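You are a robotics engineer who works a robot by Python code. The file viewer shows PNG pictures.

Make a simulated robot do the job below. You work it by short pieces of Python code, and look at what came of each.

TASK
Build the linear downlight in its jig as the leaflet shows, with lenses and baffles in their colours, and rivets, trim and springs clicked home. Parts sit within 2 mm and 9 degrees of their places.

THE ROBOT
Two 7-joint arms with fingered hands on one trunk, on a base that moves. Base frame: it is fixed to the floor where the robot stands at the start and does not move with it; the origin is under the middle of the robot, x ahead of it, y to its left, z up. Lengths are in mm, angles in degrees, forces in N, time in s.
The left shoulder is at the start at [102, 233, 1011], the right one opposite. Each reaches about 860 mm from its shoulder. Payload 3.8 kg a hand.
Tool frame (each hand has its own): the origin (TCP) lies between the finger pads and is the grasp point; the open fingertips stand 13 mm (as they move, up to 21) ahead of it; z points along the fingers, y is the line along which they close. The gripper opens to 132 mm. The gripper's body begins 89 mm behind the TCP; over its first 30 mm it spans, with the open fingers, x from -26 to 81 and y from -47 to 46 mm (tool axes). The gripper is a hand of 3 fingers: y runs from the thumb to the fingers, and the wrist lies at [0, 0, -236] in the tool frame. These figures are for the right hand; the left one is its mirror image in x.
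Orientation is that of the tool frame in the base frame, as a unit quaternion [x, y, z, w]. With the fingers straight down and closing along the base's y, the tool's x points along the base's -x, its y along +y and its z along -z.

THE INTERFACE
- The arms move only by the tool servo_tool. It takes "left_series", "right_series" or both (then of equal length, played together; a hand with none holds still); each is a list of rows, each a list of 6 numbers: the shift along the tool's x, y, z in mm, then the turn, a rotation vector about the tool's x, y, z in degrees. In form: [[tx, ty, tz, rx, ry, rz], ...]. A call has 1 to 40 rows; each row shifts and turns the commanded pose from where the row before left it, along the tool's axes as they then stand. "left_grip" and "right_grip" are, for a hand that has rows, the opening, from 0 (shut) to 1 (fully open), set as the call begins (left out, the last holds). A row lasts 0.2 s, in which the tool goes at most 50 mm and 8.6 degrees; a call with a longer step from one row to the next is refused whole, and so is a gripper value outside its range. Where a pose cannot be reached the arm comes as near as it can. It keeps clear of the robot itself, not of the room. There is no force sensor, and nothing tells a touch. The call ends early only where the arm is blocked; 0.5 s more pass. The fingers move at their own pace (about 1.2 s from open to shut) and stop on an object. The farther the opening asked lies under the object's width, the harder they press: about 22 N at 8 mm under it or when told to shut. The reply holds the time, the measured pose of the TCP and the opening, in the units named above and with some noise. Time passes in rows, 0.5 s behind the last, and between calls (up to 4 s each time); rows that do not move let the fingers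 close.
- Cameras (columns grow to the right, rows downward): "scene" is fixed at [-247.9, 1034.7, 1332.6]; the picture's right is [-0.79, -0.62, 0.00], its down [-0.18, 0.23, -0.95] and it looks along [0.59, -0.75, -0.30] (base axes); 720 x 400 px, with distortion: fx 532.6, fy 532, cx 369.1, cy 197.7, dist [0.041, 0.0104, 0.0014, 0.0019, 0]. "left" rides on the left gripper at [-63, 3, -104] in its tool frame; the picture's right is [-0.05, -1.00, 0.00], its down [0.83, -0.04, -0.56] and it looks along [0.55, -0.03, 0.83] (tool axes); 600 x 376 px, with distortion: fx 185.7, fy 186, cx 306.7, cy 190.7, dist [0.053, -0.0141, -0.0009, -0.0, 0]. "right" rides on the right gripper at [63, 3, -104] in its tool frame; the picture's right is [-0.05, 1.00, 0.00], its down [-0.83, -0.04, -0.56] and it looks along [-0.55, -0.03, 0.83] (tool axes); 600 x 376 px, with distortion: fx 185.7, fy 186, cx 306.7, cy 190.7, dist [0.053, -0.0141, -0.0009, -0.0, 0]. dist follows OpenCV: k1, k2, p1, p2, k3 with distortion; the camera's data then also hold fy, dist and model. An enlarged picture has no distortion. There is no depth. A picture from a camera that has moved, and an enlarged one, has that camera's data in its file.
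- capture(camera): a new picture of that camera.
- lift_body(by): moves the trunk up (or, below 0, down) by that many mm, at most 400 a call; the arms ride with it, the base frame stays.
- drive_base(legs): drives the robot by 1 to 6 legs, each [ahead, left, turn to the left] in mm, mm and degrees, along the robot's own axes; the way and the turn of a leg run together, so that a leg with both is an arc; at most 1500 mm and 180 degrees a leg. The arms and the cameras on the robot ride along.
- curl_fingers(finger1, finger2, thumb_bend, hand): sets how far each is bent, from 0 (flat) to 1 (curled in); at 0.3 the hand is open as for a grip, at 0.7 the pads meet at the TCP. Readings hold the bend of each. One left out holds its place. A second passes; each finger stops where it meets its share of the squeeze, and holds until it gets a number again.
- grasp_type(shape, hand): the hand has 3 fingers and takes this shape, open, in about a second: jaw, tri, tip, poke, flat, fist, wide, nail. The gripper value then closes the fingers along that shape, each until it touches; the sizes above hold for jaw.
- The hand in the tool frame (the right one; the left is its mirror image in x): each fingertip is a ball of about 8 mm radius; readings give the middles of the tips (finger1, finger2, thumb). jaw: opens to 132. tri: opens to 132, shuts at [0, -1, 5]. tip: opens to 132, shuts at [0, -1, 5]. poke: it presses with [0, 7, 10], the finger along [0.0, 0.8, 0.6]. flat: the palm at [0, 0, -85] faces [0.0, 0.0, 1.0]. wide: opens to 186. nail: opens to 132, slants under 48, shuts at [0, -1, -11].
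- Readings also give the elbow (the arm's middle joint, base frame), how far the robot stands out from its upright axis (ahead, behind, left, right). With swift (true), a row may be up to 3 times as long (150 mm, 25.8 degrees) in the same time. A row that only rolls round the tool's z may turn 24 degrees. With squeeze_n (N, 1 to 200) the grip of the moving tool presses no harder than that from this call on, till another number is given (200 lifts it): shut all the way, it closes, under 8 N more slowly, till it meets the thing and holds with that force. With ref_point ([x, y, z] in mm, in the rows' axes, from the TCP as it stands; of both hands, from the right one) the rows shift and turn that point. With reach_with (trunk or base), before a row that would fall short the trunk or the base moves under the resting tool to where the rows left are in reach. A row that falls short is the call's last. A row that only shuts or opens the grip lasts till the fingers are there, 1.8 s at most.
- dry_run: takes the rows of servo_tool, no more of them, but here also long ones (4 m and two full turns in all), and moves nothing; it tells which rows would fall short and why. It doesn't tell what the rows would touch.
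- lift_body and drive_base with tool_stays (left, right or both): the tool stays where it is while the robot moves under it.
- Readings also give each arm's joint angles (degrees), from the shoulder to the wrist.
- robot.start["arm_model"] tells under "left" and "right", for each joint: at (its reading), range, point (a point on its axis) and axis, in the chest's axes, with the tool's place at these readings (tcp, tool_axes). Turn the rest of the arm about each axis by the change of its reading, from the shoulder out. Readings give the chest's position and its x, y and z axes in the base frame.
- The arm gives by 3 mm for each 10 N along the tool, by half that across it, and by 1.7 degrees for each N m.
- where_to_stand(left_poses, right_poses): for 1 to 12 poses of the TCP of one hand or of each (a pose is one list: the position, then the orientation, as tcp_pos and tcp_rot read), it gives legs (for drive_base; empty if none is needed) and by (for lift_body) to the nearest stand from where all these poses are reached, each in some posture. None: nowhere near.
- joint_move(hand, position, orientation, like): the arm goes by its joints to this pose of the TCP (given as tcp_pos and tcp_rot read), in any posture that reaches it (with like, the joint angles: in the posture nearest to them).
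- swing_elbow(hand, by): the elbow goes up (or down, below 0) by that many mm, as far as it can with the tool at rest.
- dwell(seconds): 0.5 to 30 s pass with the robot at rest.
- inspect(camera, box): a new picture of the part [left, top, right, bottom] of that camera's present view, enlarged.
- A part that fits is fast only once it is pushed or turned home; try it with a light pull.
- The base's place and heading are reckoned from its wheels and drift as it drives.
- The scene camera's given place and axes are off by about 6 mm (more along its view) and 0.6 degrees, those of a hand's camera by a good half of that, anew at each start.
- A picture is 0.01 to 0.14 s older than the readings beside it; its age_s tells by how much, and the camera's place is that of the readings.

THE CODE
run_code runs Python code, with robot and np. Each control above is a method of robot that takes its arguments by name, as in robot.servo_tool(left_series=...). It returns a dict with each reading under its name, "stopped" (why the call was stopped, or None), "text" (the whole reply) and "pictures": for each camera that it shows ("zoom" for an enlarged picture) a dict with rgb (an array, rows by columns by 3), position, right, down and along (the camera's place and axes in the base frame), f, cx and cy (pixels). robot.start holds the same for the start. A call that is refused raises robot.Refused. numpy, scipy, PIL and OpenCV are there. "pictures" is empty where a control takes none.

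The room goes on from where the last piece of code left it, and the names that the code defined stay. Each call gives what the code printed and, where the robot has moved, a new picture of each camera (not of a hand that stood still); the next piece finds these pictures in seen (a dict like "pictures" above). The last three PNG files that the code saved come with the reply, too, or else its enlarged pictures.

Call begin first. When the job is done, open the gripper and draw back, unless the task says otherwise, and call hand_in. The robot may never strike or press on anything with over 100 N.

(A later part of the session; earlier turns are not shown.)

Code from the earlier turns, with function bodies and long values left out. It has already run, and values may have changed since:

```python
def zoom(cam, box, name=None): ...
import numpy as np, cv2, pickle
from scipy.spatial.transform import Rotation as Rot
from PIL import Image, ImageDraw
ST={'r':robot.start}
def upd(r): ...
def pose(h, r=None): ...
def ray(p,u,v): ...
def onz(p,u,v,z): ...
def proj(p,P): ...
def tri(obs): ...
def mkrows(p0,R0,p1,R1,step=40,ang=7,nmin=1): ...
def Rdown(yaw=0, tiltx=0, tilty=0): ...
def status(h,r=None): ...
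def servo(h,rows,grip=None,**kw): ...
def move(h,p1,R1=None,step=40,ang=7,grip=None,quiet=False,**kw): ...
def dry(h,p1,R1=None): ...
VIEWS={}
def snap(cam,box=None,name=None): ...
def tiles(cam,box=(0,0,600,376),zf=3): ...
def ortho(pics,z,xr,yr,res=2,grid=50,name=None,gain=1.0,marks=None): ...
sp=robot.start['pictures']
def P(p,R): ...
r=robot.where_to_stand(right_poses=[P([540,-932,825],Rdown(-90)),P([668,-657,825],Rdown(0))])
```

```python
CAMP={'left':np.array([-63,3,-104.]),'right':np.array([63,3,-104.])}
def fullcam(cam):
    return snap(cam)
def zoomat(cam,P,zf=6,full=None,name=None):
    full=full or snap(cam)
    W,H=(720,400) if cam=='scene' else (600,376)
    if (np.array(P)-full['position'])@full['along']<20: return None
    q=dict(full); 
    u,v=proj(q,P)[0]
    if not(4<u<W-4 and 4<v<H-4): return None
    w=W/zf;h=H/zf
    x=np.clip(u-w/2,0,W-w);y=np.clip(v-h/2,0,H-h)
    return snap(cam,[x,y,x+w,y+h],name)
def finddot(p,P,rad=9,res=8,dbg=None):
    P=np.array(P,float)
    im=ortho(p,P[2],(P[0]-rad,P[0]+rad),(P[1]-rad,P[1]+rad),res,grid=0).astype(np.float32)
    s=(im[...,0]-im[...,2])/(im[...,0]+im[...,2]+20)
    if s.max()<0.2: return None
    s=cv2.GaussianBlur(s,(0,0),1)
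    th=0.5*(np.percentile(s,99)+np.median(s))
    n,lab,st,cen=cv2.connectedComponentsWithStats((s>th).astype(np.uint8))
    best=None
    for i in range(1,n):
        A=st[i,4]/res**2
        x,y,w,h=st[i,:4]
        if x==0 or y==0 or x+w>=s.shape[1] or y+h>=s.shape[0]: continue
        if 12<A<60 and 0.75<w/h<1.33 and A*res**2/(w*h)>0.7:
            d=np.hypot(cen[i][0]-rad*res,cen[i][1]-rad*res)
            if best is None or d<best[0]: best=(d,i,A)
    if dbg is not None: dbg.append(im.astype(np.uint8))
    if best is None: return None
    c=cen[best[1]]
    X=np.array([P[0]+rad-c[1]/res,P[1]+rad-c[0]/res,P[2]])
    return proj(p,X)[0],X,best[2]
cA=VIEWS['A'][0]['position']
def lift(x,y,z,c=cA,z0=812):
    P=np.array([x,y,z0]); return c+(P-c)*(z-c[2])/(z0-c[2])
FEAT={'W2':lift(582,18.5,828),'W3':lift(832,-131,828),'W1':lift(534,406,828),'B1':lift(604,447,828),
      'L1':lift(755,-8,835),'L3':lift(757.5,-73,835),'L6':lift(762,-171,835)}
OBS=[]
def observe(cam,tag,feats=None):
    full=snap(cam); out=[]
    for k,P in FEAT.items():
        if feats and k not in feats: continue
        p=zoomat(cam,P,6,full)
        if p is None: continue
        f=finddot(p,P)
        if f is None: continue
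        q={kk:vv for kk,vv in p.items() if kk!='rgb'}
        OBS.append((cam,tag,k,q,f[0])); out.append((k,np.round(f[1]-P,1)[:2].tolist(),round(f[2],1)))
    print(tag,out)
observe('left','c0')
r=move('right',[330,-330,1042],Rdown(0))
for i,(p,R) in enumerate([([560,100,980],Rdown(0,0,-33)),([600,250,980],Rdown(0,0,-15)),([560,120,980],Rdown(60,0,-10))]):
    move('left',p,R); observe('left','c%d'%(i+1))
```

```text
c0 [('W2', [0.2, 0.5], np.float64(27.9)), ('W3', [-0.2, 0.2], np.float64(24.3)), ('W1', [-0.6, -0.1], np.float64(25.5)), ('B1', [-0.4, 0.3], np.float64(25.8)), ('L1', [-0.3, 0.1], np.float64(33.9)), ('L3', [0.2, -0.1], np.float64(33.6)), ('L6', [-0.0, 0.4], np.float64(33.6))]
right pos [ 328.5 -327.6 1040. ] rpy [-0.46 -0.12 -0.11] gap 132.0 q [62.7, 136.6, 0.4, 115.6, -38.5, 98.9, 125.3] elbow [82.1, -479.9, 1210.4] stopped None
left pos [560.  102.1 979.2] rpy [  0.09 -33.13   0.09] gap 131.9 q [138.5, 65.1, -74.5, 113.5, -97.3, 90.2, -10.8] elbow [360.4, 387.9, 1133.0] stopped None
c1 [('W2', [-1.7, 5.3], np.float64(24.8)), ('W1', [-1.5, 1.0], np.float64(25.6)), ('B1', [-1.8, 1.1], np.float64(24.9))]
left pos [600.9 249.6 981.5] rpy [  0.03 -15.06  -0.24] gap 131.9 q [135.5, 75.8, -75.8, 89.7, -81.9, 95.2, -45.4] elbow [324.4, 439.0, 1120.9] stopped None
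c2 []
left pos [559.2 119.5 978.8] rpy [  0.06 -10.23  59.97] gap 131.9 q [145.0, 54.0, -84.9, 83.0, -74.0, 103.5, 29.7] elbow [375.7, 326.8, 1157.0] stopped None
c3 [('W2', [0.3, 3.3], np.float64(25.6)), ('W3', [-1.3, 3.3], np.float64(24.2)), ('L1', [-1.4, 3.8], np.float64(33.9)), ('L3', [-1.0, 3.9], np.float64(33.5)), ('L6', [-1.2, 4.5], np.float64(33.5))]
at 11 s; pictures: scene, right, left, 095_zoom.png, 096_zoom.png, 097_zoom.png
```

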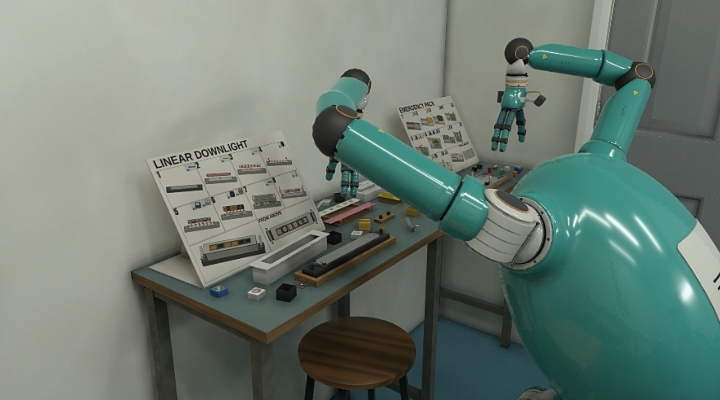

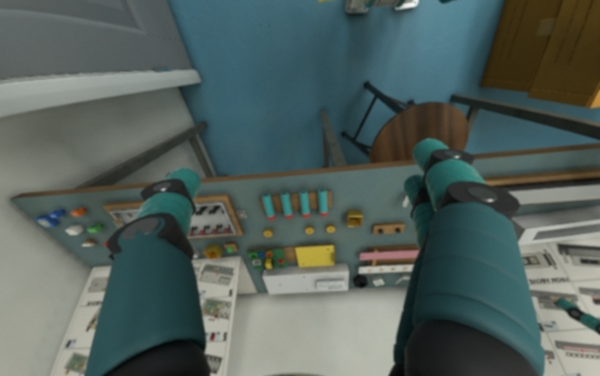

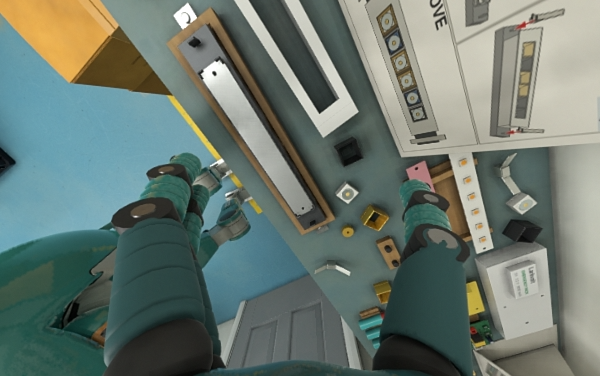

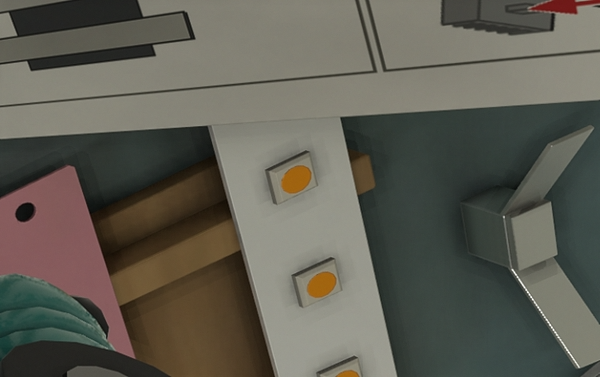

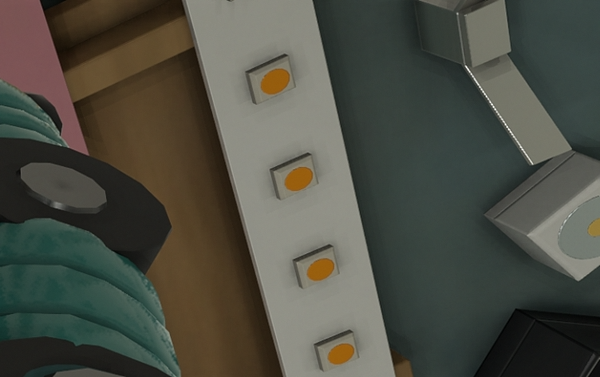

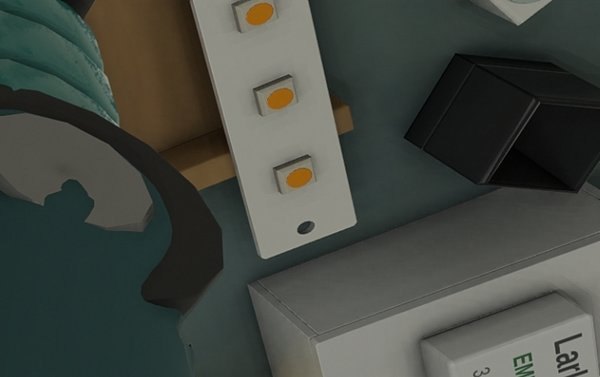

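```python
def blank(): Image.new('RGB',(8,8)).save('b.png')
def settle(t=0.7):
    return upd(robot.dwell(seconds=t))
_fd=finddot
def finddot2(p,P): return _fd(p,P,rad=14,res=6)
def observe(cam,tag,feats=None):
    settle(1.0)
    full=snap(cam); out=[]
    for k,P in FEAT.items():
        if feats and k not in feats: continue
        p=zoomat(cam,P,6,full)
        if p is None: continue
        f=finddot2(p,P)
        if f is None: continue
        q={kk:vv for kk,vv in p.items() if kk!='rgb'}
        OBS.append((cam,tag,k,q,f[0])); out.append((k,np.round(f[1]-P,1)[:2].tolist()))
    print(tag,pose(cam)[0],out)
OBS=[]
observe('left','c3')
for i,(p,R) in enumerate([([560,60,980],Rdown(110,0,0)),([560,60,980],Rdown(150,0,0)),([540,200,960],Rdown(170,0,0)),([540,200,960],Rdown(100,0,0)),([560,300,960],Rdown(30,0,-20))]):
    r=move('left',p,R)
    if r['stopped']: break
    observe('left','c%d'%(i+4))
blank()
```

```text
c3 [559.4 119.5 978.7] [('W2', [0.4, 3.3]), ('W3', [-1.1, 3.5]), ('L1', [-1.2, 3.8]), ('L3', [-0.8, 3.9]), ('L6', [-1.0, 4.6])]
left pos [561.6  59.9 979.9] rpy [  0.35   0.1  110.52] gap 131.9 q [146.1, 48.1, -86.8, 73.9, -64.5, 98.5, 78.4] elbow [385.8, 291.6, 1158.6] stopped None
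c4 [561.6  60.1 979.7] [('W2', [1.5, -0.5]), ('W3', [-0.5, -0.5]), ('L1', [-0.7, -0.3]), ('L3', [-0.4, -0.0]), ('L6', [-0.6, 0.6])]
left pos [560.2  59.9 980.4] rpy [ -0.17   0.19 149.98] gap 131.9 q [148.6, 48.4, -90.9, 74.7, -62.2, 96.4, 117.4] elbow [379.2, 293.7, 1170.3] stopped None
c5 [560.2  60.  980.4] [('W2', [3.2, -1.1]), ('W3', [2.3, -1.8]), ('L1', [1.4, -1.2]), ('L3', [1.9, -1.3]), ('L6', [1.6, -0.8])]
left pos [540.4 199.6 959.8] rpy [  0.22   0.13 169.9 ] gap 131.9 q [148.4, 71.1, -95.8, 91.6, -63.6, 94.2, 129.9] elbow [329.2, 410.5, 1158.7] stopped None
c6 [540.7 199.3 960. ] [('W1', [2.9, 2.6]), ('B1', [2.4, 2.2]), ('L1', [-1.0, 8.7])]
left pos [538.7 201.4 960. ] rpy [-0.01 -0.16 99.98] gap 131.9 q [142.1, 70.9, -86.6, 91.5, -67.1, 98.5, 61.7] elbow [336.9, 412.6, 1143.9] stopped None
c7 [538.7 201.4 960. ] [('W2', [1.5, 5.9]), ('L3', [-0.7, 7.5]), ('L6', [-0.7, 7.9])]
left pos [558.  299.4 959.5] rpy [  0.08 -19.8   29.86] gap 131.9 q [140.0, 84.9, -85.2, 105.2, -86.8, 94.7, -10.9] elbow [286.5, 472.4, 1128.2] stopped None
c8 [558.  299.4 959.5] [('W1', [-1.8, 9.7]), ('B1', [-2.1, 9.5])]
at 26 s; pictures: scene, left, b.png
```

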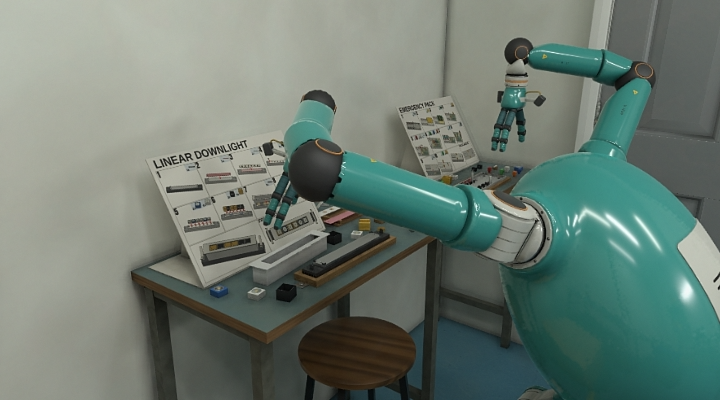

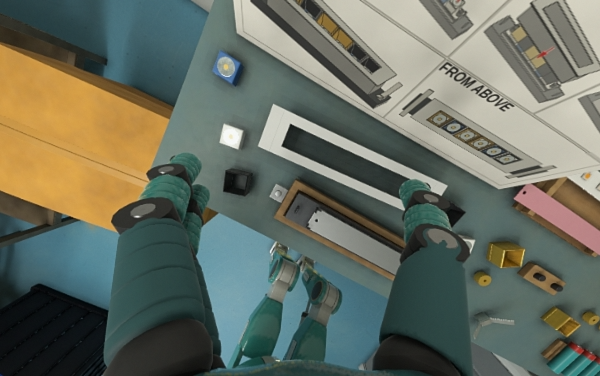

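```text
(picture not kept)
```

```python
for i,(p,R) in enumerate([([570,380,930],Rdown(0,0,-20)),([560,350,930],Rdown(-50,0,-10)),([560,120,940],Rdown(-70,0,0)),([580,0,940],Rdown(-90,0,0)),([600,0,930],Rdown(-30,0,-20)),([660,-70,930],Rdown(0,0,-35)),([590,10,900],Rdown(0,0,-10))]):
    r=move('left',p,R)
    if r['stopped']: break
    observe('left','c%d'%(i+9))
blank()
from scipy.optimize import least_squares
def camfix(q,d):
    M=np.array([q['right'],q['down'],q['along']]).T
    U,_,Vt=np.linalg.svd(M); M=U@Vt
    M2=M@Rot.from_rotvec(np.radians(d[3:6])).as_matrix()
    o=dict(q); o['position']=np.array(q['position'])+M@d[:3]; o['right'],o['down'],o['along']=M2.T
    if len(d)>6: o['f']=q['f']*(1+d[6]/100)
    return o
def solve(cams=('left',),withf=False,verbose=True):
    obs=[o for o in OBS if o[0] in cams]
    keys=sorted(set(o[2] for o in obs)); nd=7 if withf else 6
    def res(x):
        out=[]
        for cam,tag,k,q,uv in obs:
            d=x[nd*cams.index(cam):nd*cams.index(cam)+nd]
            P=x[nd*len(cams)+3*keys.index(k):][:3]
            c=camfix(q,d)
            out.append((proj(c,P)[0]-uv)/q['f']*np.linalg.norm(P-c['position']))
        return np.concatenate(out+[x[:nd*len(cams)]*0.01])
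    x0=np.concatenate([np.zeros(nd*len(cams))]+[FEAT[k] for k in keys])
    s=least_squares(res,x0,loss='soft_l1',f_scale=0.3)
    r_=res(s.x)[:-nd*len(cams)].reshape(-1,2)
    cov=np.linalg.inv(s.jac.T@s.jac)*np.mean(r_**2)
    print('rms',np.sqrt(np.mean(r_**2)),'d',s.x[:nd*len(cams)],'sd',np.sqrt(np.diag(cov))[:nd*len(cams)])
    F={k:s.x[nd*len(cams)+3*i:][:3] for i,k in enumerate(keys)}
    for k in keys: print(k,F[k])
    if verbose:
        for o,e in zip(obs,r_): print(o[1],o[2],e,end='; ')
    return s.x[:nd*len(cams)],F
d,F=solve()
```

```text
left pos [570.3 380.4 929.4] rpy [ -0.36 -20.15   0.06] gap 131.9 q [131.0, 98.4, -83.5, 101.6, -83.1, 80.7, -57.1] elbow [226.4, 516.5, 1102.8] stopped None
c9 [570.1 379.9 929.7] []
left pos [560.7 349.5 929.8] rpy [  0.13  -9.8  -49.85] gap 131.9 q [130.2, 90.8, -82.2, 89.7, -70.7, 90.5, -110.7] elbow [265.2, 498.3, 1106.0] stopped None
c10 [560.9 349.7 930. ] []
left pos [561.2 120.4 941.1] rpy [ -0.19  -0.13 -70.21] gap 131.9 q [139.5, 58.0, -83.9, 83.8, -69.1, 96.9, -103.3] elbow [377.0, 351.3, 1131.6] stopped None
c11 [561.2 120.7 940.9] [('W1', [5.6, 1.3]), ('B1', [5.0, 1.3])]
left pos [577.5  -1.3 941. ] rpy [ -0.16   0.   -90.  ] gap 131.9 q [141.3, 36.8, -82.9, 64.4, -70.4, 97.8, -120.8] elbow [400.9, 232.9, 1126.7] stopped None
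c12 [577.6  -0.8 940.8] [('W2', [6.2, -1.2]), ('W1', [7.0, -5.8]), ('B1', [6.8, -5.7]), ('L1', [4.1, -2.2]), ('L3', [4.3, -1.9])]
left pos [601.9   1.1 929.3] rpy [  0.18 -19.85 -29.91] gap 131.9 q [141.7, 49.2, -87.0, 87.0, -79.9, 75.3, -50.8] elbow [392.9, 304.3, 1138.1] stopped None
c13 [601.7   1.  929.3] [('W2', [3.7, 0.5]), ('W1', [4.3, -9.3]), ('B1', [2.9, -9.9]), ('L1', [-0.7, 0.4])]
left pos [658.6 -69.3 931.1] rpy [ -0.35 -35.17   0.35] gap 131.9 q [146.1, 31.2, -95.2, 74.3, -96.4, 73.1, -12.7] elbow [398.2, 202.2, 1143.1] stopped None
c14 [658.8 -69.  930.7] [('W2', [5.1, -4.0]), ('W3', [-0.4, -1.5]), ('L1', [1.0, -4.4]), ('L3', [1.3, -3.1]), ('L6', [1.0, -0.7])]
left pos [590.    8.9 898.8] rpy [ 0.37 -9.87 -0.26] gap 131.9 q [141.1, 42.4, -89.7, 79.4, -76.8, 84.6, -24.0] elbow [401.8, 266.7, 1127.9] stopped None
c15 [590.3   8.9 899.1] [('W2', [4.7, -0.1])]
rms 0.780949164494166 d [ 4.12 -4.32 -1.78  0.04 -0.24  0.02] sd [0.97 0.97 1.28 0.15 0.16 0.16]
B1 [609.48 441.48 814.21]
L1 [757.7  -10.54 818.24]
L3 [761.05 -75.21 818.01]
L6 [ 764.23 -169.95  818.83]
W1 [540.   401.03 813.98]
W2 [588.23  16.65 813.68]
W3 [ 837.01 -133.63  812.32]
c3 W2 [-0.25 -0.02]; c3 W3 [0.11 0.02]; c3 L1 [-0.27 -0.4 ]; c3 L3 [0.69 0.04]; c3 L6 [0.43 0.27]; c4 W2 [-0.13  0.67]; c4 W3 [0.68 0.4 ]; c4 L1 [0.44 0.4 ]; c4 L3 [0.5  1.03]; c4 L6 [0.71 0.62]; c5 W2 [-0.64  0.73]; c5 W3 [ 0.05 -0.84]; c5 L1 [-0.37 -0.05]; c5 L3 [-0.55  0.13]; c5 L6 [ 0.17 -0.29]; c6 W1 [-0.79 -0.11]; c6 B1 [-0.19 -0.01]; c6 L1 [-0.16  0.11]; c7 W2 [-0.92 -1.06]; c7 L3 [-0.1  -1.27]; c7 L6 [-0.26 -1.39]; c8 W1 [-0.04 -1.26]; c8 B1 [-0.01 -0.22]; c11 W1 [ 0.38 -0.09]; c11 B1 [ 1.14 -0.41]; c12 W2 [-1.27  0.04]; c12 W1 [ 0.71 -0.25]; c12 B1 [ 1.64 -0.6 ]; c12 L1 [1.2  0.06]; c12 L3 [0.63 0.23]; c13 W2 [-1.86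 -0.19]; c13 W1 [-2.56  0.05]; c13 B1 [-1.14  0.06]; c13 L1 [-2.34 -0.8 ]; c14 W2 [ 0.1  -0.12]; c14 W3 [0.09 1.38]; c14 L1 [0.75 0.55]; c14 L3 [1.22 0.02]; c14 L6 [0.01 0.52]; c15 W2 [-1.55  0.89];
at 44 s; pictures: scene, left, b.png
```

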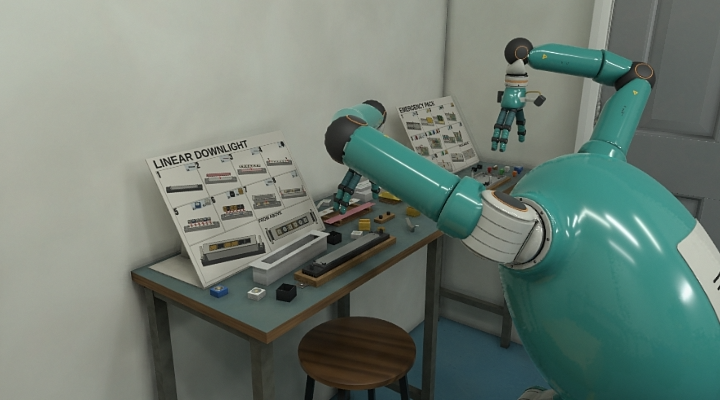

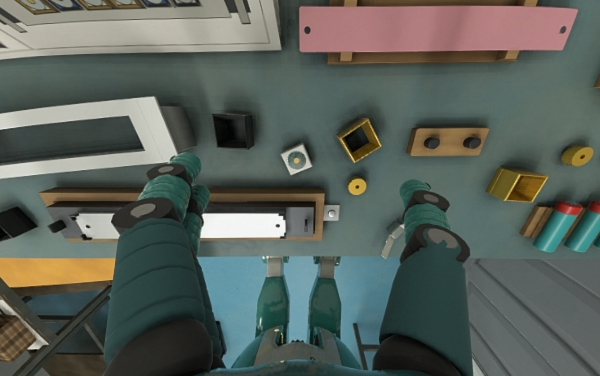

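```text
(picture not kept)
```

```python
np.set_printoptions(precision=4)
for cam,tag,k,q,uv in OBS[:15]:
    M=np.array([q['right'],q['down'],q['along']]).T
    rel=q['tR'].inv().apply(q['position']-q['tp'])
    print(tag,k,q['position'],q['along'],q['f'],q['cx'],q['cy'],q['age_s'],rel,uv)
np.set_printoptions(precision=2)
d,F=solve(withf=True)
```

```text
c3 W2 [ 580.   158.4 1091.1] [-0.1761 -0.3593 -0.9165] 1114.0 55.4 159.3 0.093 [ -63.2559    1.8286 -102.7943] [300.6967 179.0183]
c3 W3 [ 580.   158.4 1091.1] [-0.1761 -0.3593 -0.9165] 1149.8 -1007.6 98.8 0.093 [ -63.2559    1.8286 -102.7943] [293.2558 179.2978]
c3 L1 [ 580.   158.4 1091.1] [-0.1761 -0.3593 -0.9165] 1151.3 -648.7 349.7 0.093 [ -63.2559    1.8286 -102.7943] [296.9369 177.5795]
c3 L3 [ 580.   158.4 1091.1] [-0.1761 -0.3593 -0.9165] 1151.3 -696.2 143.4 0.093 [ -63.2559    1.8286 -102.7943] [299.9166 177.0963]
c3 L6 [ 580.   158.4 1091.1] [-0.1761 -0.3593 -0.9165] 1156.0 -768.2 -116.4 0.093 [ -63.2559    1.8286 -102.7943] [295.3581 175.7284]
c4 W2 [ 536.1  118.2 1081.5] [ 0.2145 -0.5133 -0.8309] 1118.3 280.3 386.5 0.084 [ -63.1606    4.3072 -101.8886] [307.069  190.2099]
c4 W3 [ 536.1  118.2 1081.5] [ 0.2145 -0.5133 -0.8309] 1121.2 -169.2 -202.9 0.084 [ -63.1606    4.3072 -101.8886] [301.824  189.0031]
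c4 L1 [ 536.1  118.2 1081.5] [ 0.2145 -0.5133 -0.8309] 1115.4 -202.8 88.1 0.084 [ -63.1606    4.3072 -101.8886] [303.599  186.4058]
c4 L3 [ 536.1  118.2 1081.5] [ 0.2145 -0.5133 -0.8309] 1136.9 -99.4 -56.4 0.084 [ -63.1606    4.3072 -101.8886] [299.5256 188.0959]
c4 L6 [ 536.1  118.2 1081.5] [ 0.2145 -0.5133 -0.8309] 1128.5 46.5 -227.0 0.084 [ -63.1606    4.3072 -101.8886] [302.5483 188.0573]
c5 W2 [ 502.4   88.5 1082.8] [ 0.4948 -0.2538 -0.8311] 1119.3 405.3 416.0 0.11 [ -63.9541    4.058  -102.6268] [298.8215 200.8137]
c5 W3 [ 502.4   88.5 1082.8] [ 0.4948 -0.2538 -0.8311] 1122.9 417.5 -272.5 0.11 [ -63.9541    4.058  -102.6268] [300.6691 195.1524]
c5 L1 [ 502.4   88.5 1082.8] [ 0.4948 -0.2538 -0.8311] 1119.3 220.5 -59.0 0.11 [ -63.9541    4.058  -102.6268] [299.8223 192.455 ]
c5 L3 [ 502.4   88.5 1082.8] [ 0.4948 -0.2538 -0.8311] 1120.1 381.5 -121.1 0.11 [ -63.9541    4.058  -102.6268] [297.7836 195.5918]
c5 L6 [ 502.4   88.5 1082.8] [ 0.4948 -0.2538 -0.8311] 1124.2 602.2 -210.8 0.11 [ -63.9541    4.058  -102.6268] [298.531  194.1129]
rms 0.7784048765597273 d [ 4.08 -4.39 -2.01  0.02 -0.23  0.02  0.09] sd [1.11 1.32 3.24 0.23 0.19 0.17 1.08]
B1 [609.46 441.5  814.19]
L1 [757.74 -10.54 818.21]
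L3 [761.09 -75.23 817.97]
L6 [ 764.25 -169.93  818.83]
W1 [539.96 401.02 813.97]
W2 [588.23  16.66 813.69]
W3 [ 837.01 -133.59  812.33]
c3 W2 [-0.24 -0.02]; c3 W3 [0.11 0.02]; c3 L1 [-0.25 -0.41]; c3 L3 [0.69 0.05]; c3 L6 [0.44 0.26]; c4 W2 [-0.13  0.67]; c4 W3 [0.72 0.4 ]; c4 L1 [0.48 0.39]; c4 L3 [0.51 1.02]; c4 L6 [0.73 0.62]; c5 W2 [-0.63  0.72]; c5 W3 [ 0.04 -0.82]; c5 L1 [-0.36 -0.06]; c5 L3 [-0.57  0.13]; c5 L6 [ 0.14 -0.29]; c6 W1 [-0.8  -0.11]; c6 B1 [-0.19 -0.  ]; c6 L1 [-0.18  0.1 ]; c7 W2 [-0.93 -1.07]; c7 L3 [-0.09 -1.28]; c7 L6 [-0.25 -1.38]; c8 W1 [-0.05 -1.23]; c8 B1 [-0.01 -0.21]; c11 W1 [ 0.39 -0.1 ]; c11 B1 [ 1.1  -0.41]; c12 W2 [-1.26  0.06]; c12 W1 [ 0.72 -0.25]; c12 B1 [ 1.6  -0.59]; c12 L1 [1.21 0.07]; c12 L3 [0.68 0.23]; c13 W2 [-1.85 -0.18]; c13 W1 [-2.53  0.05]; c13 B1 [-1.16  0.06]; c13 L1 [-2.31 -0.79]; c14 W2 [ 0.12 -0.12]; c14 W3 [0.08 1.36]; c14 L1 [0.78 0.53]; c14 L3 [1.26 0.02]; c14 L6 [-0.    0.53]; c15 W2 [-1.53  0.92];
at 44 s; pictures: none, as the robot has not moved
```

```python
seen_=set();rels=[]
for cam,tag,k,q,uv in OBS:
    if tag in seen_: continue
    seen_.add(tag)
    M=np.array([q['right'],q['down'],q['along']]).T
    rel=q['tR'].inv().apply(q['position']-q['tp'])
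    Rr=q['tR'].inv()*Rot.from_matrix(M)
    rels.append((tag,rel,Rr))
Rm=Rot.concatenate([r[2] for r in rels]).mean(); pm=np.mean([r[1] for r in rels],0)
for tag,rel,Rr in rels: print(tag,rel-pm,np.degrees((Rr*Rm.inv()).as_rotvec()))
print(pm,Rm.as_matrix())
OBS_orig=list(OBS)
def fromtool(q,pm=pm,Rm=Rm):
    o=dict(q); o['position']=q['tp']+q['tR'].apply(pm); o['right'],o['down'],o['along']=(q['tR']*Rm).as_matrix().T
    return o
OBS=[(c,t,k,fromtool(q),uv) for c,t,k,q,uv in OBS_orig]
d,F=solve()
```

```text
c3 [ 0.05 -1.04 -0.24] [ 0.02  0.08 -0.02]
c4 [0.15 1.44 0.66] [-0.07 -0.01  0.01]
c5 [-0.64  1.19 -0.08] [-0.08 -0.14  0.11]
c6 [-1.56  0.39  1.45] [ 0.04  0.01 -0.03]
c7 [ 2.63 -0.79 -0.31] [-0.08  0.13  0.04]
c8 [ 0.05 -0.54 -1.36] [0.17 0.09 0.03]
c11 [ 0.32  0.43 -0.51] [ 0.   -0.    0.02]
c12 [-1.15  1.   -0.06] [-0.09 -0.02  0.04]
c13 [ 0.59 -1.24  0.6 ] [ 0.07  0.06 -0.13]
c14 [0.69 0.27 0.47] [ 0.12 -0.09 -0.09]
c15 [-1.13 -1.11 -0.62] [-0.1  -0.09 -0.  ]
[ -63.31    2.87 -102.55] [[-0.05  0.83  0.55]
 [-1.   -0.04 -0.03]
 [ 0.   -0.56  0.83]]
rms 0.8633660245071539 d [ 0.41 -4.74 -3.05  0.16  0.36 -0.39] sd [0.99 1.06 1.5  0.16 0.15 0.12]
B1 [608.7  446.21 811.09]
L1 [759.15  -7.72 818.49]
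L3 [764.14 -73.11 815.97]
L6 [ 769.03 -169.88  816.04]
W1 [538.42 404.01 811.37]
W2 [588.49  17.95 811.48]
W3 [ 841.86 -131.67  811.13]
c3 W2 [0.27 0.1 ]; c3 W3 [ 0.16 -0.1 ]; c3 L1 [0.36 0.63]; c3 L3 [ 0.19 -0.41]; c3 L6 [ 0.07 -0.48]; c4 W2 [-0.18 -0.14]; c4 W3 [0.33 0.42]; c4 L1 [0.05 0.52]; c4 L3 [0.01 0.03]; c4 L6 [ 0.13 -0.  ]; c5 W2 [ 0.27 -0.86]; c5 W3 [-0.29 -0.61]; c5 L1 [-0.05 -0.15]; c5 L3 [-0.29 -0.94]; c5 L6 [-0.44 -1.04]; c6 W1 [-0.14 -0.99]; c6 B1 [ 0.1  -1.48]; c6 L1 [ 1.99 -1.06]; c7 W2 [-0.86  0.36]; c7 L3 [-0.34  0.35]; c7 L6 [-0.52  0.69]; c8 W1 [ 0.18 -0.19]; c8 B1 [0.33 0.08]; c11 W1 [-0.41  0.95]; c11 B1 [-0.47  0.75]; c12 W2 [-1.22  0.4 ]; c12 W1 [-3.17 -1.38]; c12 B1 [-3.13 -1.46]; c12 L1 [-0.29  1.33]; c12 L3 [0.09 0.24]; c13 W2 [0.06 1.15]; c13 W1 [0.07 0.59]; c13 B1 [0.02 0.14]; c13 L1 [0.04 2.6 ]; c14 W2 [ 1.35 -1.27]; c14 W3 [-0.03  0.43]; c14 L1 [ 0.61 -0.06]; c14 L3 [ 1.43 -0.45]; c14 L6 [-0.08 -0.3 ]; c15 W2 [-0.03 -0.07];
at 44 s; pictures: none, as the robot has not moved
```

```python
OBS=list(OBS_orig)
FEAT.update({k:v for k,v in solve(verbose=False)[1].items()})
for i in range(8):
    r=settle(1.0)
    p=snap('left',[250,130,350,193])
    f=finddot2(p,FEAT['W2'])
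    tp,tR=pose('left')
    M=np.array([p['right'],p['down'],p['along']]).T
    print(r['time'],tp,r['left_tcp_rot'],p['position'],np.round(p['along']*1000,1),f[0],p['age_s'],r['robot x, y, heading'],r['chest position'],r['left_joint angles'])
blank()
for tag,rel,Rr in rels:
    q=[o[3] for o in OBS if o[1]==tag][0]
    print(tag,q['tR'].apply(rel-pm))
```

```text
rms 0.780949164494166 d [ 4.12 -4.32 -1.78  0.04 -0.24  0.02] sd [0.97 0.97 1.28 0.15 0.16 0.16]
B1 [609.48 441.48 814.21]
L1 [757.7  -10.54 818.24]
L3 [761.05 -75.21 818.01]
L6 [ 764.23 -169.95  818.83]
W1 [540.   401.03 813.98]
W2 [588.23  16.65 813.68]
W3 [ 837.01 -133.63  812.32]
45.4 [590.3   8.9 899. ] [0.001, 0.996, 0.003, 0.086] [ 636.1    9.9 1011.7] [-402.4  -20.9 -915.3] [278.54 181.5 ] 0.096 [1.2, -1.3, -0.1] [54.2, 0.3, 1001.4] [141.1, 42.3, -89.7, 79.2, -76.8, 84.6, -24.0]
46.4 [590.3   9.  899.1] [0.001, 0.996, 0.003, 0.086] [ 636.1   10.  1011.8] [-402.4  -20.9 -915.3] [278.61 181.6 ] 0.093 [1.2, -1.3, -0.1] [54.2, 0.3, 1001.4] [141.1, 42.3, -89.7, 79.2, -76.8, 84.6, -24.0]
47.4 [590.3   8.9 899.1] [0.001, 0.996, 0.003, 0.086] [ 636.1    9.9 1011.8] [-402.4  -20.9 -915.3] [278.59 181.55] 0.09 [1.2, -1.3, -0.1] [54.2, 0.3, 1001.4] [141.1, 42.3, -89.7, 79.2, -76.8, 84.6, -24.0]
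48.4 [590.3   8.9 899.1] [0.001, 0.996, 0.003, 0.086] [ 636.1    9.9 1011.8] [-402.4  -20.9 -915.3] [278.58 181.5 ] 0.087 [1.2, -1.3, -0.1] [54.2, 0.3, 1001.4] [141.1, 42.3, -89.7, 79.2, -76.8, 84.6, -24.0]
49.4 [590.3   8.9 899.1] [0.001, 0.996, 0.003, 0.086] [ 636.1    9.9 1011.8] [-402.4  -20.9 -915.3] [278.62 181.52] 0.085 [1.2, -1.3, -0.1] [54.2, 0.3, 1001.4] [141.1, 42.3, -89.7, 79.2, -76.8, 84.6, -24.0]
50.4 [590.3   8.9 899.1] [0.001, 0.996, 0.003, 0.086] [ 636.1    9.9 1011.8] [-402.4  -20.9 -915.3] [278.62 181.52] 0.082 [1.2, -1.3, -0.1] [54.2, 0.3, 1001.4] [141.1, 42.3, -89.7, 79.2, -76.8, 84.6, -24.0]
51.4 [590.3   8.9 899.1] [0.001, 0.996, 0.003, 0.086] [ 636.1    9.9 1011.8] [-402.4  -20.9 -915.3] [278.61 181.57] 0.112 [1.2, -1.3, -0.1] [54.2, 0.3, 1001.4] [141.1, 42.3, -89.7, 79.2, -76.8, 84.6, -24.0]
52.4 [590.3   9.  899.1] [0.001, 0.996, 0.003, 0.086] [ 636.1    9.9 1011.8] [-402.4  -20.9 -915.3] [278.66 181.56] 0.109 [1.2, -1.3, -0.1] [54.2, 0.3, 1001.4] [141.1, 42.3, -89.7, 79.2, -76.8, 84.6, -24.0]
c3 [ 0.85 -0.6   0.23]
c4 [-1.3  -0.64 -0.65]
c5 [-1.15 -0.71  0.07]
c6 [-1.6  -0.11 -1.45]
c7 [ 1.24 -2.45  0.3 ]
c8 [-0.17 -0.72  1.26]
c11 [0.3  0.44 0.51]
c12 [ 1.01 -1.14  0.06]
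c13 [-0.92 -0.9  -0.77]
c14 [-0.29  0.26 -0.79]
c15 [ 1.   -1.11  0.8 ]
at 52 s; pictures: scene, b.png
```

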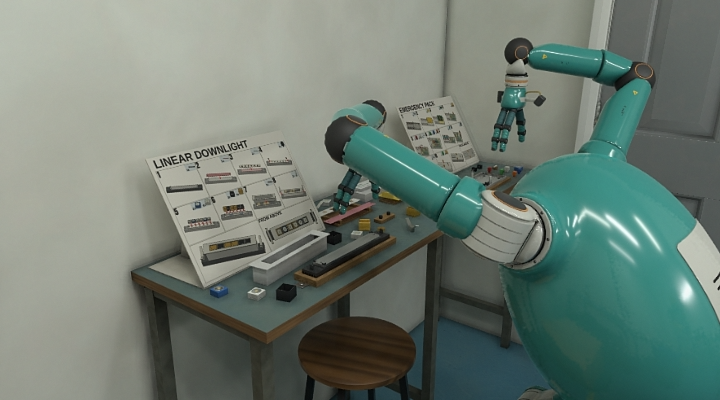

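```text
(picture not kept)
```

```python
c_p,c_R=pose('left'); c_p=c_p.copy()
LOG=[]
def probe(dp):
    global c_p
    dp=np.array(dp,float)
    n=max(1,int(np.ceil(np.linalg.norm(dp)/20)))
    r=servo('left',[list(c_R.inv().apply(dp/n))+[0,0,0]]*n); c_p=c_p+dp
    r=settle(0.6)
    p=zoomat('left',FEAT['W2'])
    f=finddot2(p,FEAT['W2'])
    tp,tR=pose('left')
    a=onz(p,*f[0],814)[:2]; b=onz(fromtool(p),*f[0],814)[:2]
    q=dict(p); q['tp']=c_p; q['tR']=c_R
    c=onz(fromtool(q),*f[0],814)[:2]
    print(dp,'read-cmd',tp-c_p,np.degrees((c_R.inv()*tR).as_rotvec()),'cam-read',p['position']-tp-tR.apply(pm),'| cam',a,'read',b,'cmd',c)
for dp in [[0,0,0],[0,2,0],[0,2,0],[0,2,0],[0,-2,0],[0,-2,0],[0,-2,0],[0,-20,0],[0,20,0],[0,20,0],[0,-20,0],[20,0,0],[-20,0,0],[0,0,30],[0,0,-30],[0,0,0]]:
    probe(dp)
blank()
```

```text
[0. 0. 0.] read-cmd [ 0.  -0.1  0. ] [0. 0. 0.] cam-read [ 1.   -1.11  0.8 ] | cam [584.3   18.24] read [583.19  18.99] cmd [583.19  19.09]
[0. 2. 0.] read-cmd [0.  0.4 1.7] [0. 0. 0.] cam-read [ 0.4  -0.21 -1.3 ] | cam [583.57  18.71] read [582.48  19.37] cmd [582.93  18.92]
[0. 2. 0.] read-cmd [ 1.4 -0.9 -1.2] [0. 0. 0.] cam-read [-0.9  -0.11  2.8 ] | cam [582.81  18.35] read [584.43  18.54] cmd [582.71  19.47]
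[0. 2. 0.] read-cmd [-0.7 -0.2  0.9] [0. 0. 0.] cam-read [ 0.6   0.69 -1.2 ] | cam [583.3   20.26] read [582.2   19.06] cmd [583.13  19.25]
[ 0. -2.  0.] read-cmd [-0.6 -0.7  1.1] [0. 0. 0.] cam-read [-0.7  -0.61  0.5 ] | cam [581.77  18.2 ] read [582.49  18.83] cmd [583.38  19.5 ]
[ 0. -2.  0.] read-cmd [ 0.8 -0.8  1. ] [0. 0. 0.] cam-read [-0.4  -0.31 -1.3 ] | cam [584.    17.81] read [583.69  18.5 ] cmd [583.15  19.27]
[ 0. -2.  0.] read-cmd [0.1 0.  0.8] [0. 0. 0.] cam-read [-1.9  -0.21 -0.2 ] | cam [581.58  18.34] read [583.24  18.73] cmd [583.35  18.7 ]
[  0. -20.   0.] read-cmd [-0.1  0.1 -0.3] [-0.   -0.11 -0.  ] cam-read [-0.87 -0.31 -0.19] | cam [582.33  18.64] read [583.43  19.25] cmd [583.28  19.19]
[ 0. 20.  0.] read-cmd [-1.2 -0.8 -1.5] [-0.   -0.11 -0.  ] cam-read [0.23 1.39 1.71] | cam [582.5   19.68] read [583.11  18.38] cmd [583.75  19.24]
[ 0. 20.  0.] read-cmd [ 0.  -0.2  0.4] [-0.   -0.11 -0.  ] cam-read [-0.07 -0.31  0.51] | cam [583.55  18.71] read [583.7   19.32] cmd [583.63  19.54]
[  0. -20.   0.] read-cmd [-0.8 -1.6  0.1] [ 0.1   0.   -0.12] cam-read [ 0.61 -0.54  0.7 ] | cam [582.4   17.76] read [582.05  18.18] cmd [582.89  19.97]
[20.  0.  0.] read-cmd [-0.4 -1.7 -0.8] [ 0.1   0.   -0.12] cam-read [0.81 0.96 1.3 ] | cam [583.95  19.04] read [583.62  17.76] cmd [583.74  19.72]
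[-20.   0.   0.] read-cmd [ 1.6 -0.4  1.3] [ 0.1   0.   -0.12] cam-read [-1.39  0.86 -0.5 ] | cam [583.38  19.79] read [584.51  18.52] cmd [583.27  19.07]
[ 0.  0. 30.] read-cmd [ 0.6 -0.3  0.9] [ 0.1   0.   -0.12] cam-read [-0.39 -0.94  1.1 ] | cam [582.51  18.68] read [583.17  19.26] cmd [582.79  19.79]
[  0.   0. -30.] read-cmd [ 0.  -1.1  1. ] [ 0.1   0.   -0.12] cam-read [ 0.11  0.66 -0.2 ] | cam [583.39  19.36] read [582.83  18.1 ] cmd [583.11  19.36]
[0. 0. 0.] read-cmd [ 0.1 -1.   1.1] [ 0.1   0.   -0.12] cam-read [ 0.11  0.66 -0.2 ] | cam [583.45  19.35] read [582.85  18.11] cmd [583.05  19.26]
at 71 s; pictures: scene, b.png
```

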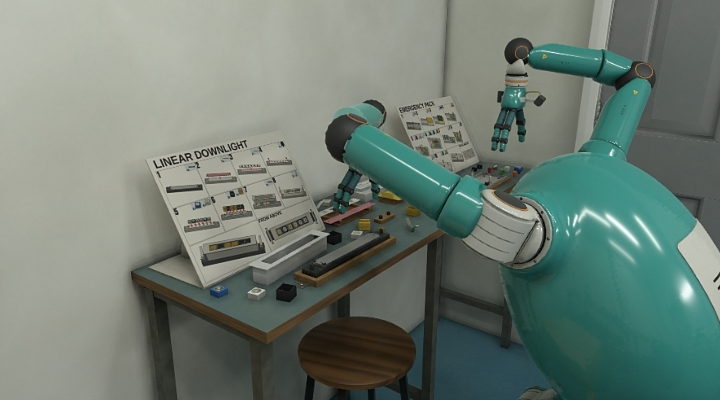

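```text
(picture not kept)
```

```python
PM={'left':pm.copy(),'right':pm*np.array([-1,1,1])}
RM={'left':Rm}
_m=Rm.as_matrix().copy(); _S=np.diag([-1,1,1.]); _m2=_S@_m; _m2[:,0]*=-1
RM['right']=Rot.from_matrix(_m2); print(_m2)
def campose_tool(p,cam):
    M=np.array([p['right'],p['down'],p['along']]).T
    R=Rot.from_matrix(M)*RM[cam].inv()
    return np.array(p['position'])-R.apply(PM[cam]),R
p=snap('left'); _,R_=campose_tool(p,'left')
CMD={'left':[c_p+np.array([0,-0.57,0.5]),R_]}
p=snap('right'); p_,R_=campose_tool(p,'right'); print(p_,pose('right')[0],np.degrees((R_.inv()*pose('right')[1]).as_rotvec()))
CMD['right']=[(p_+pose('right')[0])/2,R_]
RES={'left':[],'right':[]}
def advance(h,rows):
    p,R=CMD[h]
    for w in rows:
        p=p+R.apply(w[:3]); R=R*Rot.from_rotvec(np.radians(w[3:6]))
    CMD[h]=[p,R]
def logres(h,r):
    p,R=pose(h,r); e=p-CMD[h][0]; er=np.degrees((R*CMD[h][1].inv()).as_rotvec()); e2=None
    if h in r.get('pictures',{}):
        p2,R2=campose_tool(r['pictures'][h],h); e2=p2-CMD[h][0]; er=np.degrees((R2*CMD[h][1].inv()).as_rotvec())
    RES[h].append((CMD[h][0].copy(),e,e2,er))
def servo(h,rows,grip=None,**kw):
    args={h+'_series':[[float(x) for x in w] for w in rows]}
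    if grip is not None: args[h+'_grip']=float(grip)
    args.update(kw)
    r=upd(robot.servo_tool(**args))
    advance(h,rows)
    if r['stopped']:
        print('STOPPED:',r['stopped'],r['text'][:400]); 
        CMD[h]=list(pose(h)); RES[h]=[]
    else: logres(h,r)
    return r
def status(h,r=None):
    r=r or ST['r']
    p,R=CMD[h]
    d=(R*Rot.from_quat([0,1,0,0]).inv()).as_euler('xyz',degrees=True)
    s=RES[h][-1] if RES[h] else None
    print(h,'cmd',p,'rpy',d,'err',None if s is None else (s[1] if s[2] is None else (s[1]+s[2])/2),None if s is None else s[3],'gap',r[h+'_finger_gap'],'q',r[h+'_joint angles'])
def move(h,p1,R1=None,step=40,ang=7,grip=None,quiet=False,**kw):
    p0,R0=CMD[h]
    if R1 is None: R1=R0
    rows=mkrows(p0,R0,p1,R1,step,ang)
    for i in range(0,len(rows),40):
        r=servo(h,rows[i:i+40],grip,**kw)
        if r['stopped']: break
    if not quiet: status(h)
    return r
def rel(h,dp,**kw): return move(h,CMD[h][0]+np.array(dp,float),**kw)
def dry(h,p1,R1=None):
    p0,R0=CMD[h]
    if R1 is None: R1=R0
    rows=mkrows(p0,R0,p1,R1,100,20)
    r=robot.dry_run(**{h+'_series':rows})
    print(r['text'])
def snap(cam,box=None,name=None):
    if box is None:
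        p=dict(robot.capture(camera=cam)['pictures'][cam])
    else:
        p=dict(robot.inspect(camera=cam,box=[int(round(x)) for x in box])['pictures']['zoom'])
    p['cam']=cam
    if cam!='scene':
        p['tp'],p['tR']=pose(cam); p['cp'],p['cR']=CMD[cam][0].copy(),CMD[cam][1]; p['q']=ST['r'][cam+'_joint angles']
    if name: Image.fromarray(p['rgb']).save(name)
    return p
FEAT['L2']=(FEAT['L1']+FEAT['L3'])/2; FEAT['L5']=FEAT['L3']+(FEAT['L6']-FEAT['L3'])*2/3
def finddot2(p,P): return _fd(p,P,rad=10,res=6)
OBS=[]
observe('left','d0')
for i,(p,R) in enumerate([([610,0,1010],Rdown(0,0,-33)),([660,-70,900],Rdown(0,0,-35)),([590,30,900],Rdown(-80,0,0)),([590,30,900],Rdown(60,0,0)),([560,30,900],Rdown(130,0,0)),([560,30,900],Rdown(180,0,0)),([560,30,1000],Rdown(180,0,10))]):
    r=move('left',p,R)
    if r['stopped']: break
    observe('left','d%d'%(i+1))
blank()
```

```text
[[-0.05 -0.83 -0.55]
 [ 1.   -0.04 -0.03]
 [-0.   -0.56  0.83]]
[ 328.26 -326.5  1041.63] [ 329.2 -327.5 1038.8] [0.16 0.03 0.02]
d0 [590.4   8.  900.2] [('W2', [-4.9, 2.8])]
left cmd [ 610.   -0. 1010.] rpy [ -0. -33.   0.] err [ 0.6  0.2 -0.6] [-0.55  0.12 -0.16] gap 131.9 q [153.4, 46.2, -91.3, 88.4, -88.8, 80.7, -15.1]
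d1 [ 610.4    0.2 1009.1] [('W1', [-6.5, 1.2]), ('B1', [-6.3, 1.6])]
left cmd [660. -70. 900.] rpy [  0. -35.  -0.] err [-0.6 -0.4 -0.7] [-0.14  0.31  0.07] gap 131.9 q [143.3, 30.8, -95.4, 75.5, -99.0, 72.0, -10.8]
d2 [659.1 -70.2 899.5] [('W2', [-4.2, 1.3]), ('W3', [-5.8, 3.1]), ('L1', [-5.6, 2.2]), ('L3', [-6.2, 3.3]), ('L6', [-5.6, 3.5]), ('L2', [-5.9, 2.8]), ('L5', [-5.8, 3.3])]
left cmd [590.  30. 900.] rpy [ -0.   0. -80.] err [ 0.4 -0.7 -0.1] [-0.25  0.06 -0.18] gap 131.9 q [136.8, 41.4, -84.7, 69.5, -72.2, 93.2, -112.3]
d3 [590.4  29.2 900. ] [('W2', [-0.3, 6.0]), ('L1', [1.7, 6.1])]
left cmd [590.  30. 900.] rpy [ 0.  0. 60.] err [ 0.4  0.3 -0.2] [-0.31  0.08  0.36] gap 131.9 q [145.4, 41.2, -100.3, 69.5, -60.6, 85.4, 24.5]
d4 [590.4  30.2 899.9] [('W2', [-2.9, -3.3]), ('W3', [-0.9, -4.2]), ('L1', [-2.0, -3.6]), ('L3', [-2.4, -3.3]), ('L6', [-1.8, -4.0]), ('L2', [-2.2, -3.4]), ('L5', [-2.0, -3.9])]
left cmd [560.  30. 900.] rpy [  0.   0. 130.] err [-1.1 -0.1  1.1] [-0.42  0.19  0.1 ] gap 131.9 q [153.5, 42.8, -111.7, 78.9, -52.2, 77.3, 96.0]
d5 [559.1  30.1 900.9] [('W2', [2.4, -6.4])]
left cmd [560.  30. 900.] rpy [  0.   0. 180.] err [-0.6  0.1  0.9] [-0.34 -0.11 -0.11] gap 131.9 q [156.9, 41.5, -117.2, 78.9, -47.8, 74.6, 143.5]
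d6 [559.4  30.2 900.7] [('W2', [6.0, -2.1])]
left cmd [ 560.   30. 1000.] rpy [  0.  10. 180.] err [0.6 0.8 0.5] [-0.33 -0.1  -0.14] gap 131.9 q [161.0, 46.5, -104.9, 80.1, -58.3, 83.6, 149.8]
d7 [561.6  30.3 998.3] [('W2', [5.5, -2.6]), ('B1', [6.8, -0.3])]
at 94 s; pictures: scene, left, b.png
```

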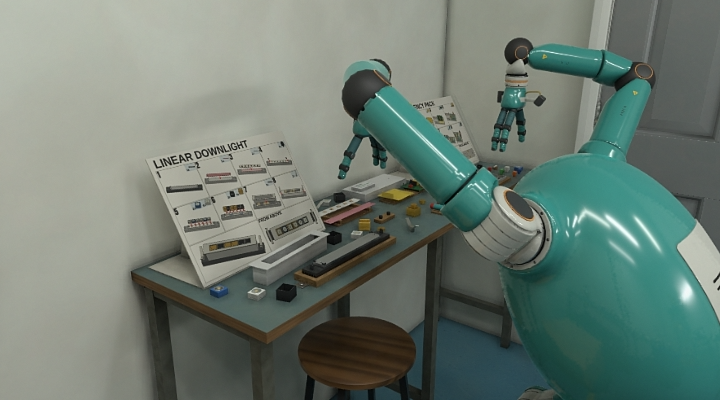

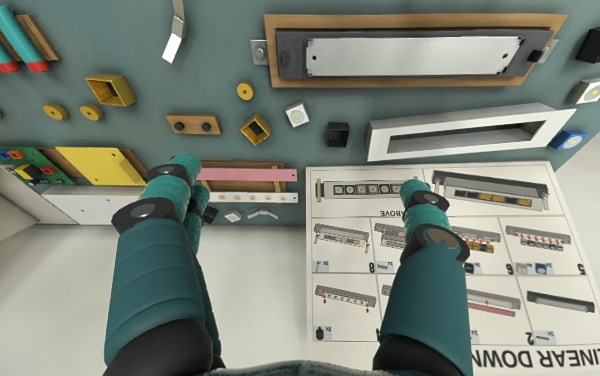

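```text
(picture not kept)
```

```python
def base_cam(q,w=(1,0,0)):
    # nominal camera pose from a blend of commanded position, tool reading and camera reading
    cam=q['cam']; p2,R=campose_tool(q,cam)
    tp=w[0]*q['cp']+w[1]*q['tp']+w[2]*p2 if 'cp' in q else (q['tp']+p2)/2
    o=dict(q); o['position']=tp+R.apply(PM[cam]); return o
OBS2=list(OBS)
for w in [(1,0,0),(0,.5,.5),(.7,.15,.15)]:
    OBS=[(c,t,k,base_cam(q,w),uv) for c,t,k,q,uv in OBS2]
    print(w); d,F=solve(); print()
OBS=[(c,t,k,base_cam(q,(.7,.15,.15)),uv) for c,t,k,q,uv in OBS2+OBS_orig]
d,F=solve(verbose=False)
```

```text
(1, 0, 0)
code16:30: RuntimeWarning: invalid value encountered in sqrt
  print('rms',np.sqrt(np.mean(r_**2)),'d',s.x[:nd*len(cams)],'sd',np.sqrt(np.diag(cov))[:nd*len(cams)])
rms 0.17914345419420952 d [ 0.94 -5.01 -3.42 -0.06  0.27 -0.49] sd [0.11 0.61 0.22 0.09 0.05 0.12]
B1 [605.96 445.24 812.7 ]
L1 [759.37  -7.94 818.08]
L2 [761.37 -40.49 817.84]
L3 [763.26 -72.96 817.66]
L5 [ 766.87 -137.9   817.61]
L6 [ 768.73 -170.48  817.51]
W1 [527.72 446.15 778.46]
W2 [587.7   17.47 812.76]
W3 [ 842.43 -132.63  811.28]
d0 W2 [0.07 0.51]; d1 W1 [-0.  0.]; d1 B1 [ 0.01 -0.  ]; d2 W2 [ 0.1  -0.22]; d2 W3 [0.02 0.09]; d2 L1 [-0.2   0.21]; d2 L3 [-0.   -0.01]; d2 L6 [-0.02 -0.12]; d2 L2 [0.   0.01]; d2 L5 [-0.01 -0.06]; d3 W2 [ 0.07 -0.23]; d3 L1 [-0.16 -0.15]; d4 W2 [-0.    0.11]; d4 W3 [ 0.05 -0.01]; d4 L1 [-0.12 -0.12]; d4 L3 [-0.01  0.  ]; d4 L6 [-0.07  0.03]; d4 L2 [ 0. -0.]; d4 L5 [-0.03  0.02]; d5 W2 [-0.18 -0.03]; d6 W2 [0.43 0.15]; d7 W2 [0.79 0.14]; d7 B1 [0.01 0.01]; 
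(0, 0.5, 0.5)
rms 0.2415651884272987 d [ 0.65 -5.64 -0.3   0.25  0.4  -0.56] sd [0.17 0.92 0.32 0.14 0.07 0.18]
B1 [606.84 446.06 807.21]
L1 [760.39  -8.04 814.4 ]
L2 [762.36 -40.46 814.24]
L3 [764.39 -72.99 813.87]
L5 [ 768.44 -138.37  813.22]
L6 [ 770.6  -171.39  812.73]
W1 [ 593.11  106.16 1047.24]
W2 [588.44  16.88 809.28]
W3 [ 844.45 -133.1   806.97]
d0 W2 [0.68 0.31]; d1 W1 [-0. -0.]; d1 B1 [ 0.01 -0.  ]; d2 W2 [-0.    0.03]; d2 W3 [0.06 0.44]; d2 L1 [-0.03 -0.02]; d2 L3 [-0.02 -0.1 ]; d2 L6 [-0.02 -0.12]; d2 L2 [-0.03 -0.14]; d2 L5 [-0.02 -0.08]; d3 W2 [-0.52 -0.35]; d3 L1 [-0.2   0.01]; d4 W2 [-0.    0.55]; d4 W3 [ 0.16 -0.03]; d4 L1 [-0.29 -0.04]; d4 L3 [-0.06  0.02]; d4 L6 [-0.07  0.03]; d4 L2 [-0.07  0.03]; d4 L5 [-0.05  0.02]; d5 W2 [ 0.69 -0.08]; d6 W2 [0.15 0.07]; d7 W2 [ 0.69 -0.17]; d7 B1 [0.01 0.01]; 
(0.7, 0.15, 0.15)
rms 0.171470021775332 d [ 0.86 -5.23 -2.48  0.04  0.32 -0.52] sd [0.1  0.55 0.19 0.08 0.04 0.11]
B1 [606.17 445.64 810.9 ]
L1 [759.75  -7.95 816.89]
L2 [761.74 -40.46 816.68]
L3 [763.68 -72.97 816.44]
L5 [ 767.45 -138.07  816.19]
L6 [ 769.41 -170.81  815.97]
W1 [519.51 490.3  741.26]
W2 [587.89  17.29 811.65]
W3 [ 843.19 -132.8   809.87]
d0 W2 [0.24 0.49]; d1 W1 [-0.  0.]; d1 B1 [ 0.01 -0.  ]; d2 W2 [ 0.06 -0.12]; d2 W3 [0.04 0.19]; d2 L1 [-0.15  0.12]; d2 L3 [-0.01 -0.05]; d2 L6 [-0.02 -0.13]; d2 L2 [-0.01 -0.04]; d2 L5 [-0.01 -0.07]; d3 W2 [-0.09 -0.25]; d3 L1 [-0.18 -0.1 ]; d4 W2 [-0.04  0.26]; d4 W3 [ 0.1  -0.02]; d4 L1 [-0.17 -0.09]; d4 L3 [-0.03  0.01]; d4 L6 [-0.08  0.04]; d4 L2 [-0.03  0.01]; d4 L5 [-0.04  0.02]; d5 W2 [ 0.04 -0.06]; d6 W2 [0.33 0.1 ]; d7 W2 [0.75 0.03]; d7 B1 [0.01 0.01]; 
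rms 0.6841152417598645 d [ 1.37 -4.68 -1.87  0.02  0.19 -0.24] sd [0.35 0.53 0.44 0.08 0.05 0.08]
B1 [608.22 442.9  813.34]
L1 [757.95  -8.88 818.7 ]
L2 [760.31 -41.3  817.96]
L3 [761.74 -73.4  818.19]
L5 [ 765.21 -137.85  817.85]
L6 [ 766.28 -169.28  818.44]
W1 [538.32 401.71 812.99]
W2 [588.09  17.18 812.99]
W3 [ 839.51 -132.46  812.15]
at 94 s; pictures: none, as the robot has not moved
```

```python
OBS=[(c,t,k,base_cam(q,(.7,.15,.15)),uv) for c,t,k,q,uv in OBS2 if k!='W1']
d,F=solve(verbose=False); FEAT.update(F); FEAT['W1']=np.array([537,403,812.])
CAL={'left':d.copy(),'right':np.zeros(6)}
_snap0=snap
WB=(.7,.15,.15)
def fixpic(p):
    if p['cam']=='scene': 
        o=camfix(p,CAL['scene']) if 'scene' in CAL else dict(p); o['raw']={k:v for k,v in p.items() if k!='rgb'}; return o
    o=camfix(base_cam(p,WB),CAL[p['cam']]); o['raw']={k:v for k,v in p.items() if k!='rgb'}; return o
def snap(cam,box=None,name=None): return fixpic(_snap0(cam,box,name))
move('left',[560,230,1000],Rdown(180,0,10)); settle()
T=tiles('left',(190,150,420,376),6)
# rectify on the leaflet by a virtual pinhole view
def virt(pics,name,W=1300,H=1100,f=1115,c=None,flip=True):
    p0=pics[0]; out=np.zeros((H,W,3),np.float32);Wt=np.zeros((H,W),np.float32)
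    U,V=np.meshgrid(np.arange(W),np.arange(H))
    z=np.array(c,float)-p0['position']; z/=np.linalg.norm(z)
    x=np.cross(z,[0,0,1.]); x/=np.linalg.norm(x); y=np.cross(z,x)
    P=p0['position']+((U.ravel()-W/2)[:,None]*x+(V.ravel()-H/2)[:,None]*y)/f+z
    for p in pics:
        uv=proj(p,P).astype(np.float32); u=uv[:,0].reshape(H,W);v=uv[:,1].reshape(H,W)
        h,w=p['rgb'].shape[:2]
        wt=np.clip(np.minimum(np.minimum(u,w-1-u),np.minimum(v,h-1-v)),0,20)
        out+=cv2.remap(p['rgb'],u,v,cv2.INTER_CUBIC)*wt[...,None];Wt+=wt
    Image.fromarray(np.clip(out/np.maximum(Wt,1e-6)[...,None],0,255).astype(np.uint8)).save(name)
virt(T,'o1.png',c=[730,230,920])
```

```text
rms 0.17532377310646594 d [ 0.86 -5.23 -2.48  0.04  0.32 -0.52] sd [0.11 0.57 0.2  0.08 0.04 0.11]
B1 [606.17 445.64 810.9 ]
L1 [759.75  -7.95 816.89]
L2 [761.74 -40.46 816.68]
L3 [763.68 -72.97 816.44]
L5 [ 767.45 -138.07  816.19]
L6 [ 769.41 -170.81  815.97]
W2 [587.89  17.29 811.65]
W3 [ 843.19 -132.8   809.87]
left cmd [ 560.  230. 1000.] rpy [  0.  10. 180.] err [-1.5  1.1 -0.5] [-0.32  0.02 -0.26] gap 131.9 q [153.8, 76.1, -97.0, 92.7, -68.6, 92.1, 136.8]
at 96 s; pictures: scene, left, o1.png
```

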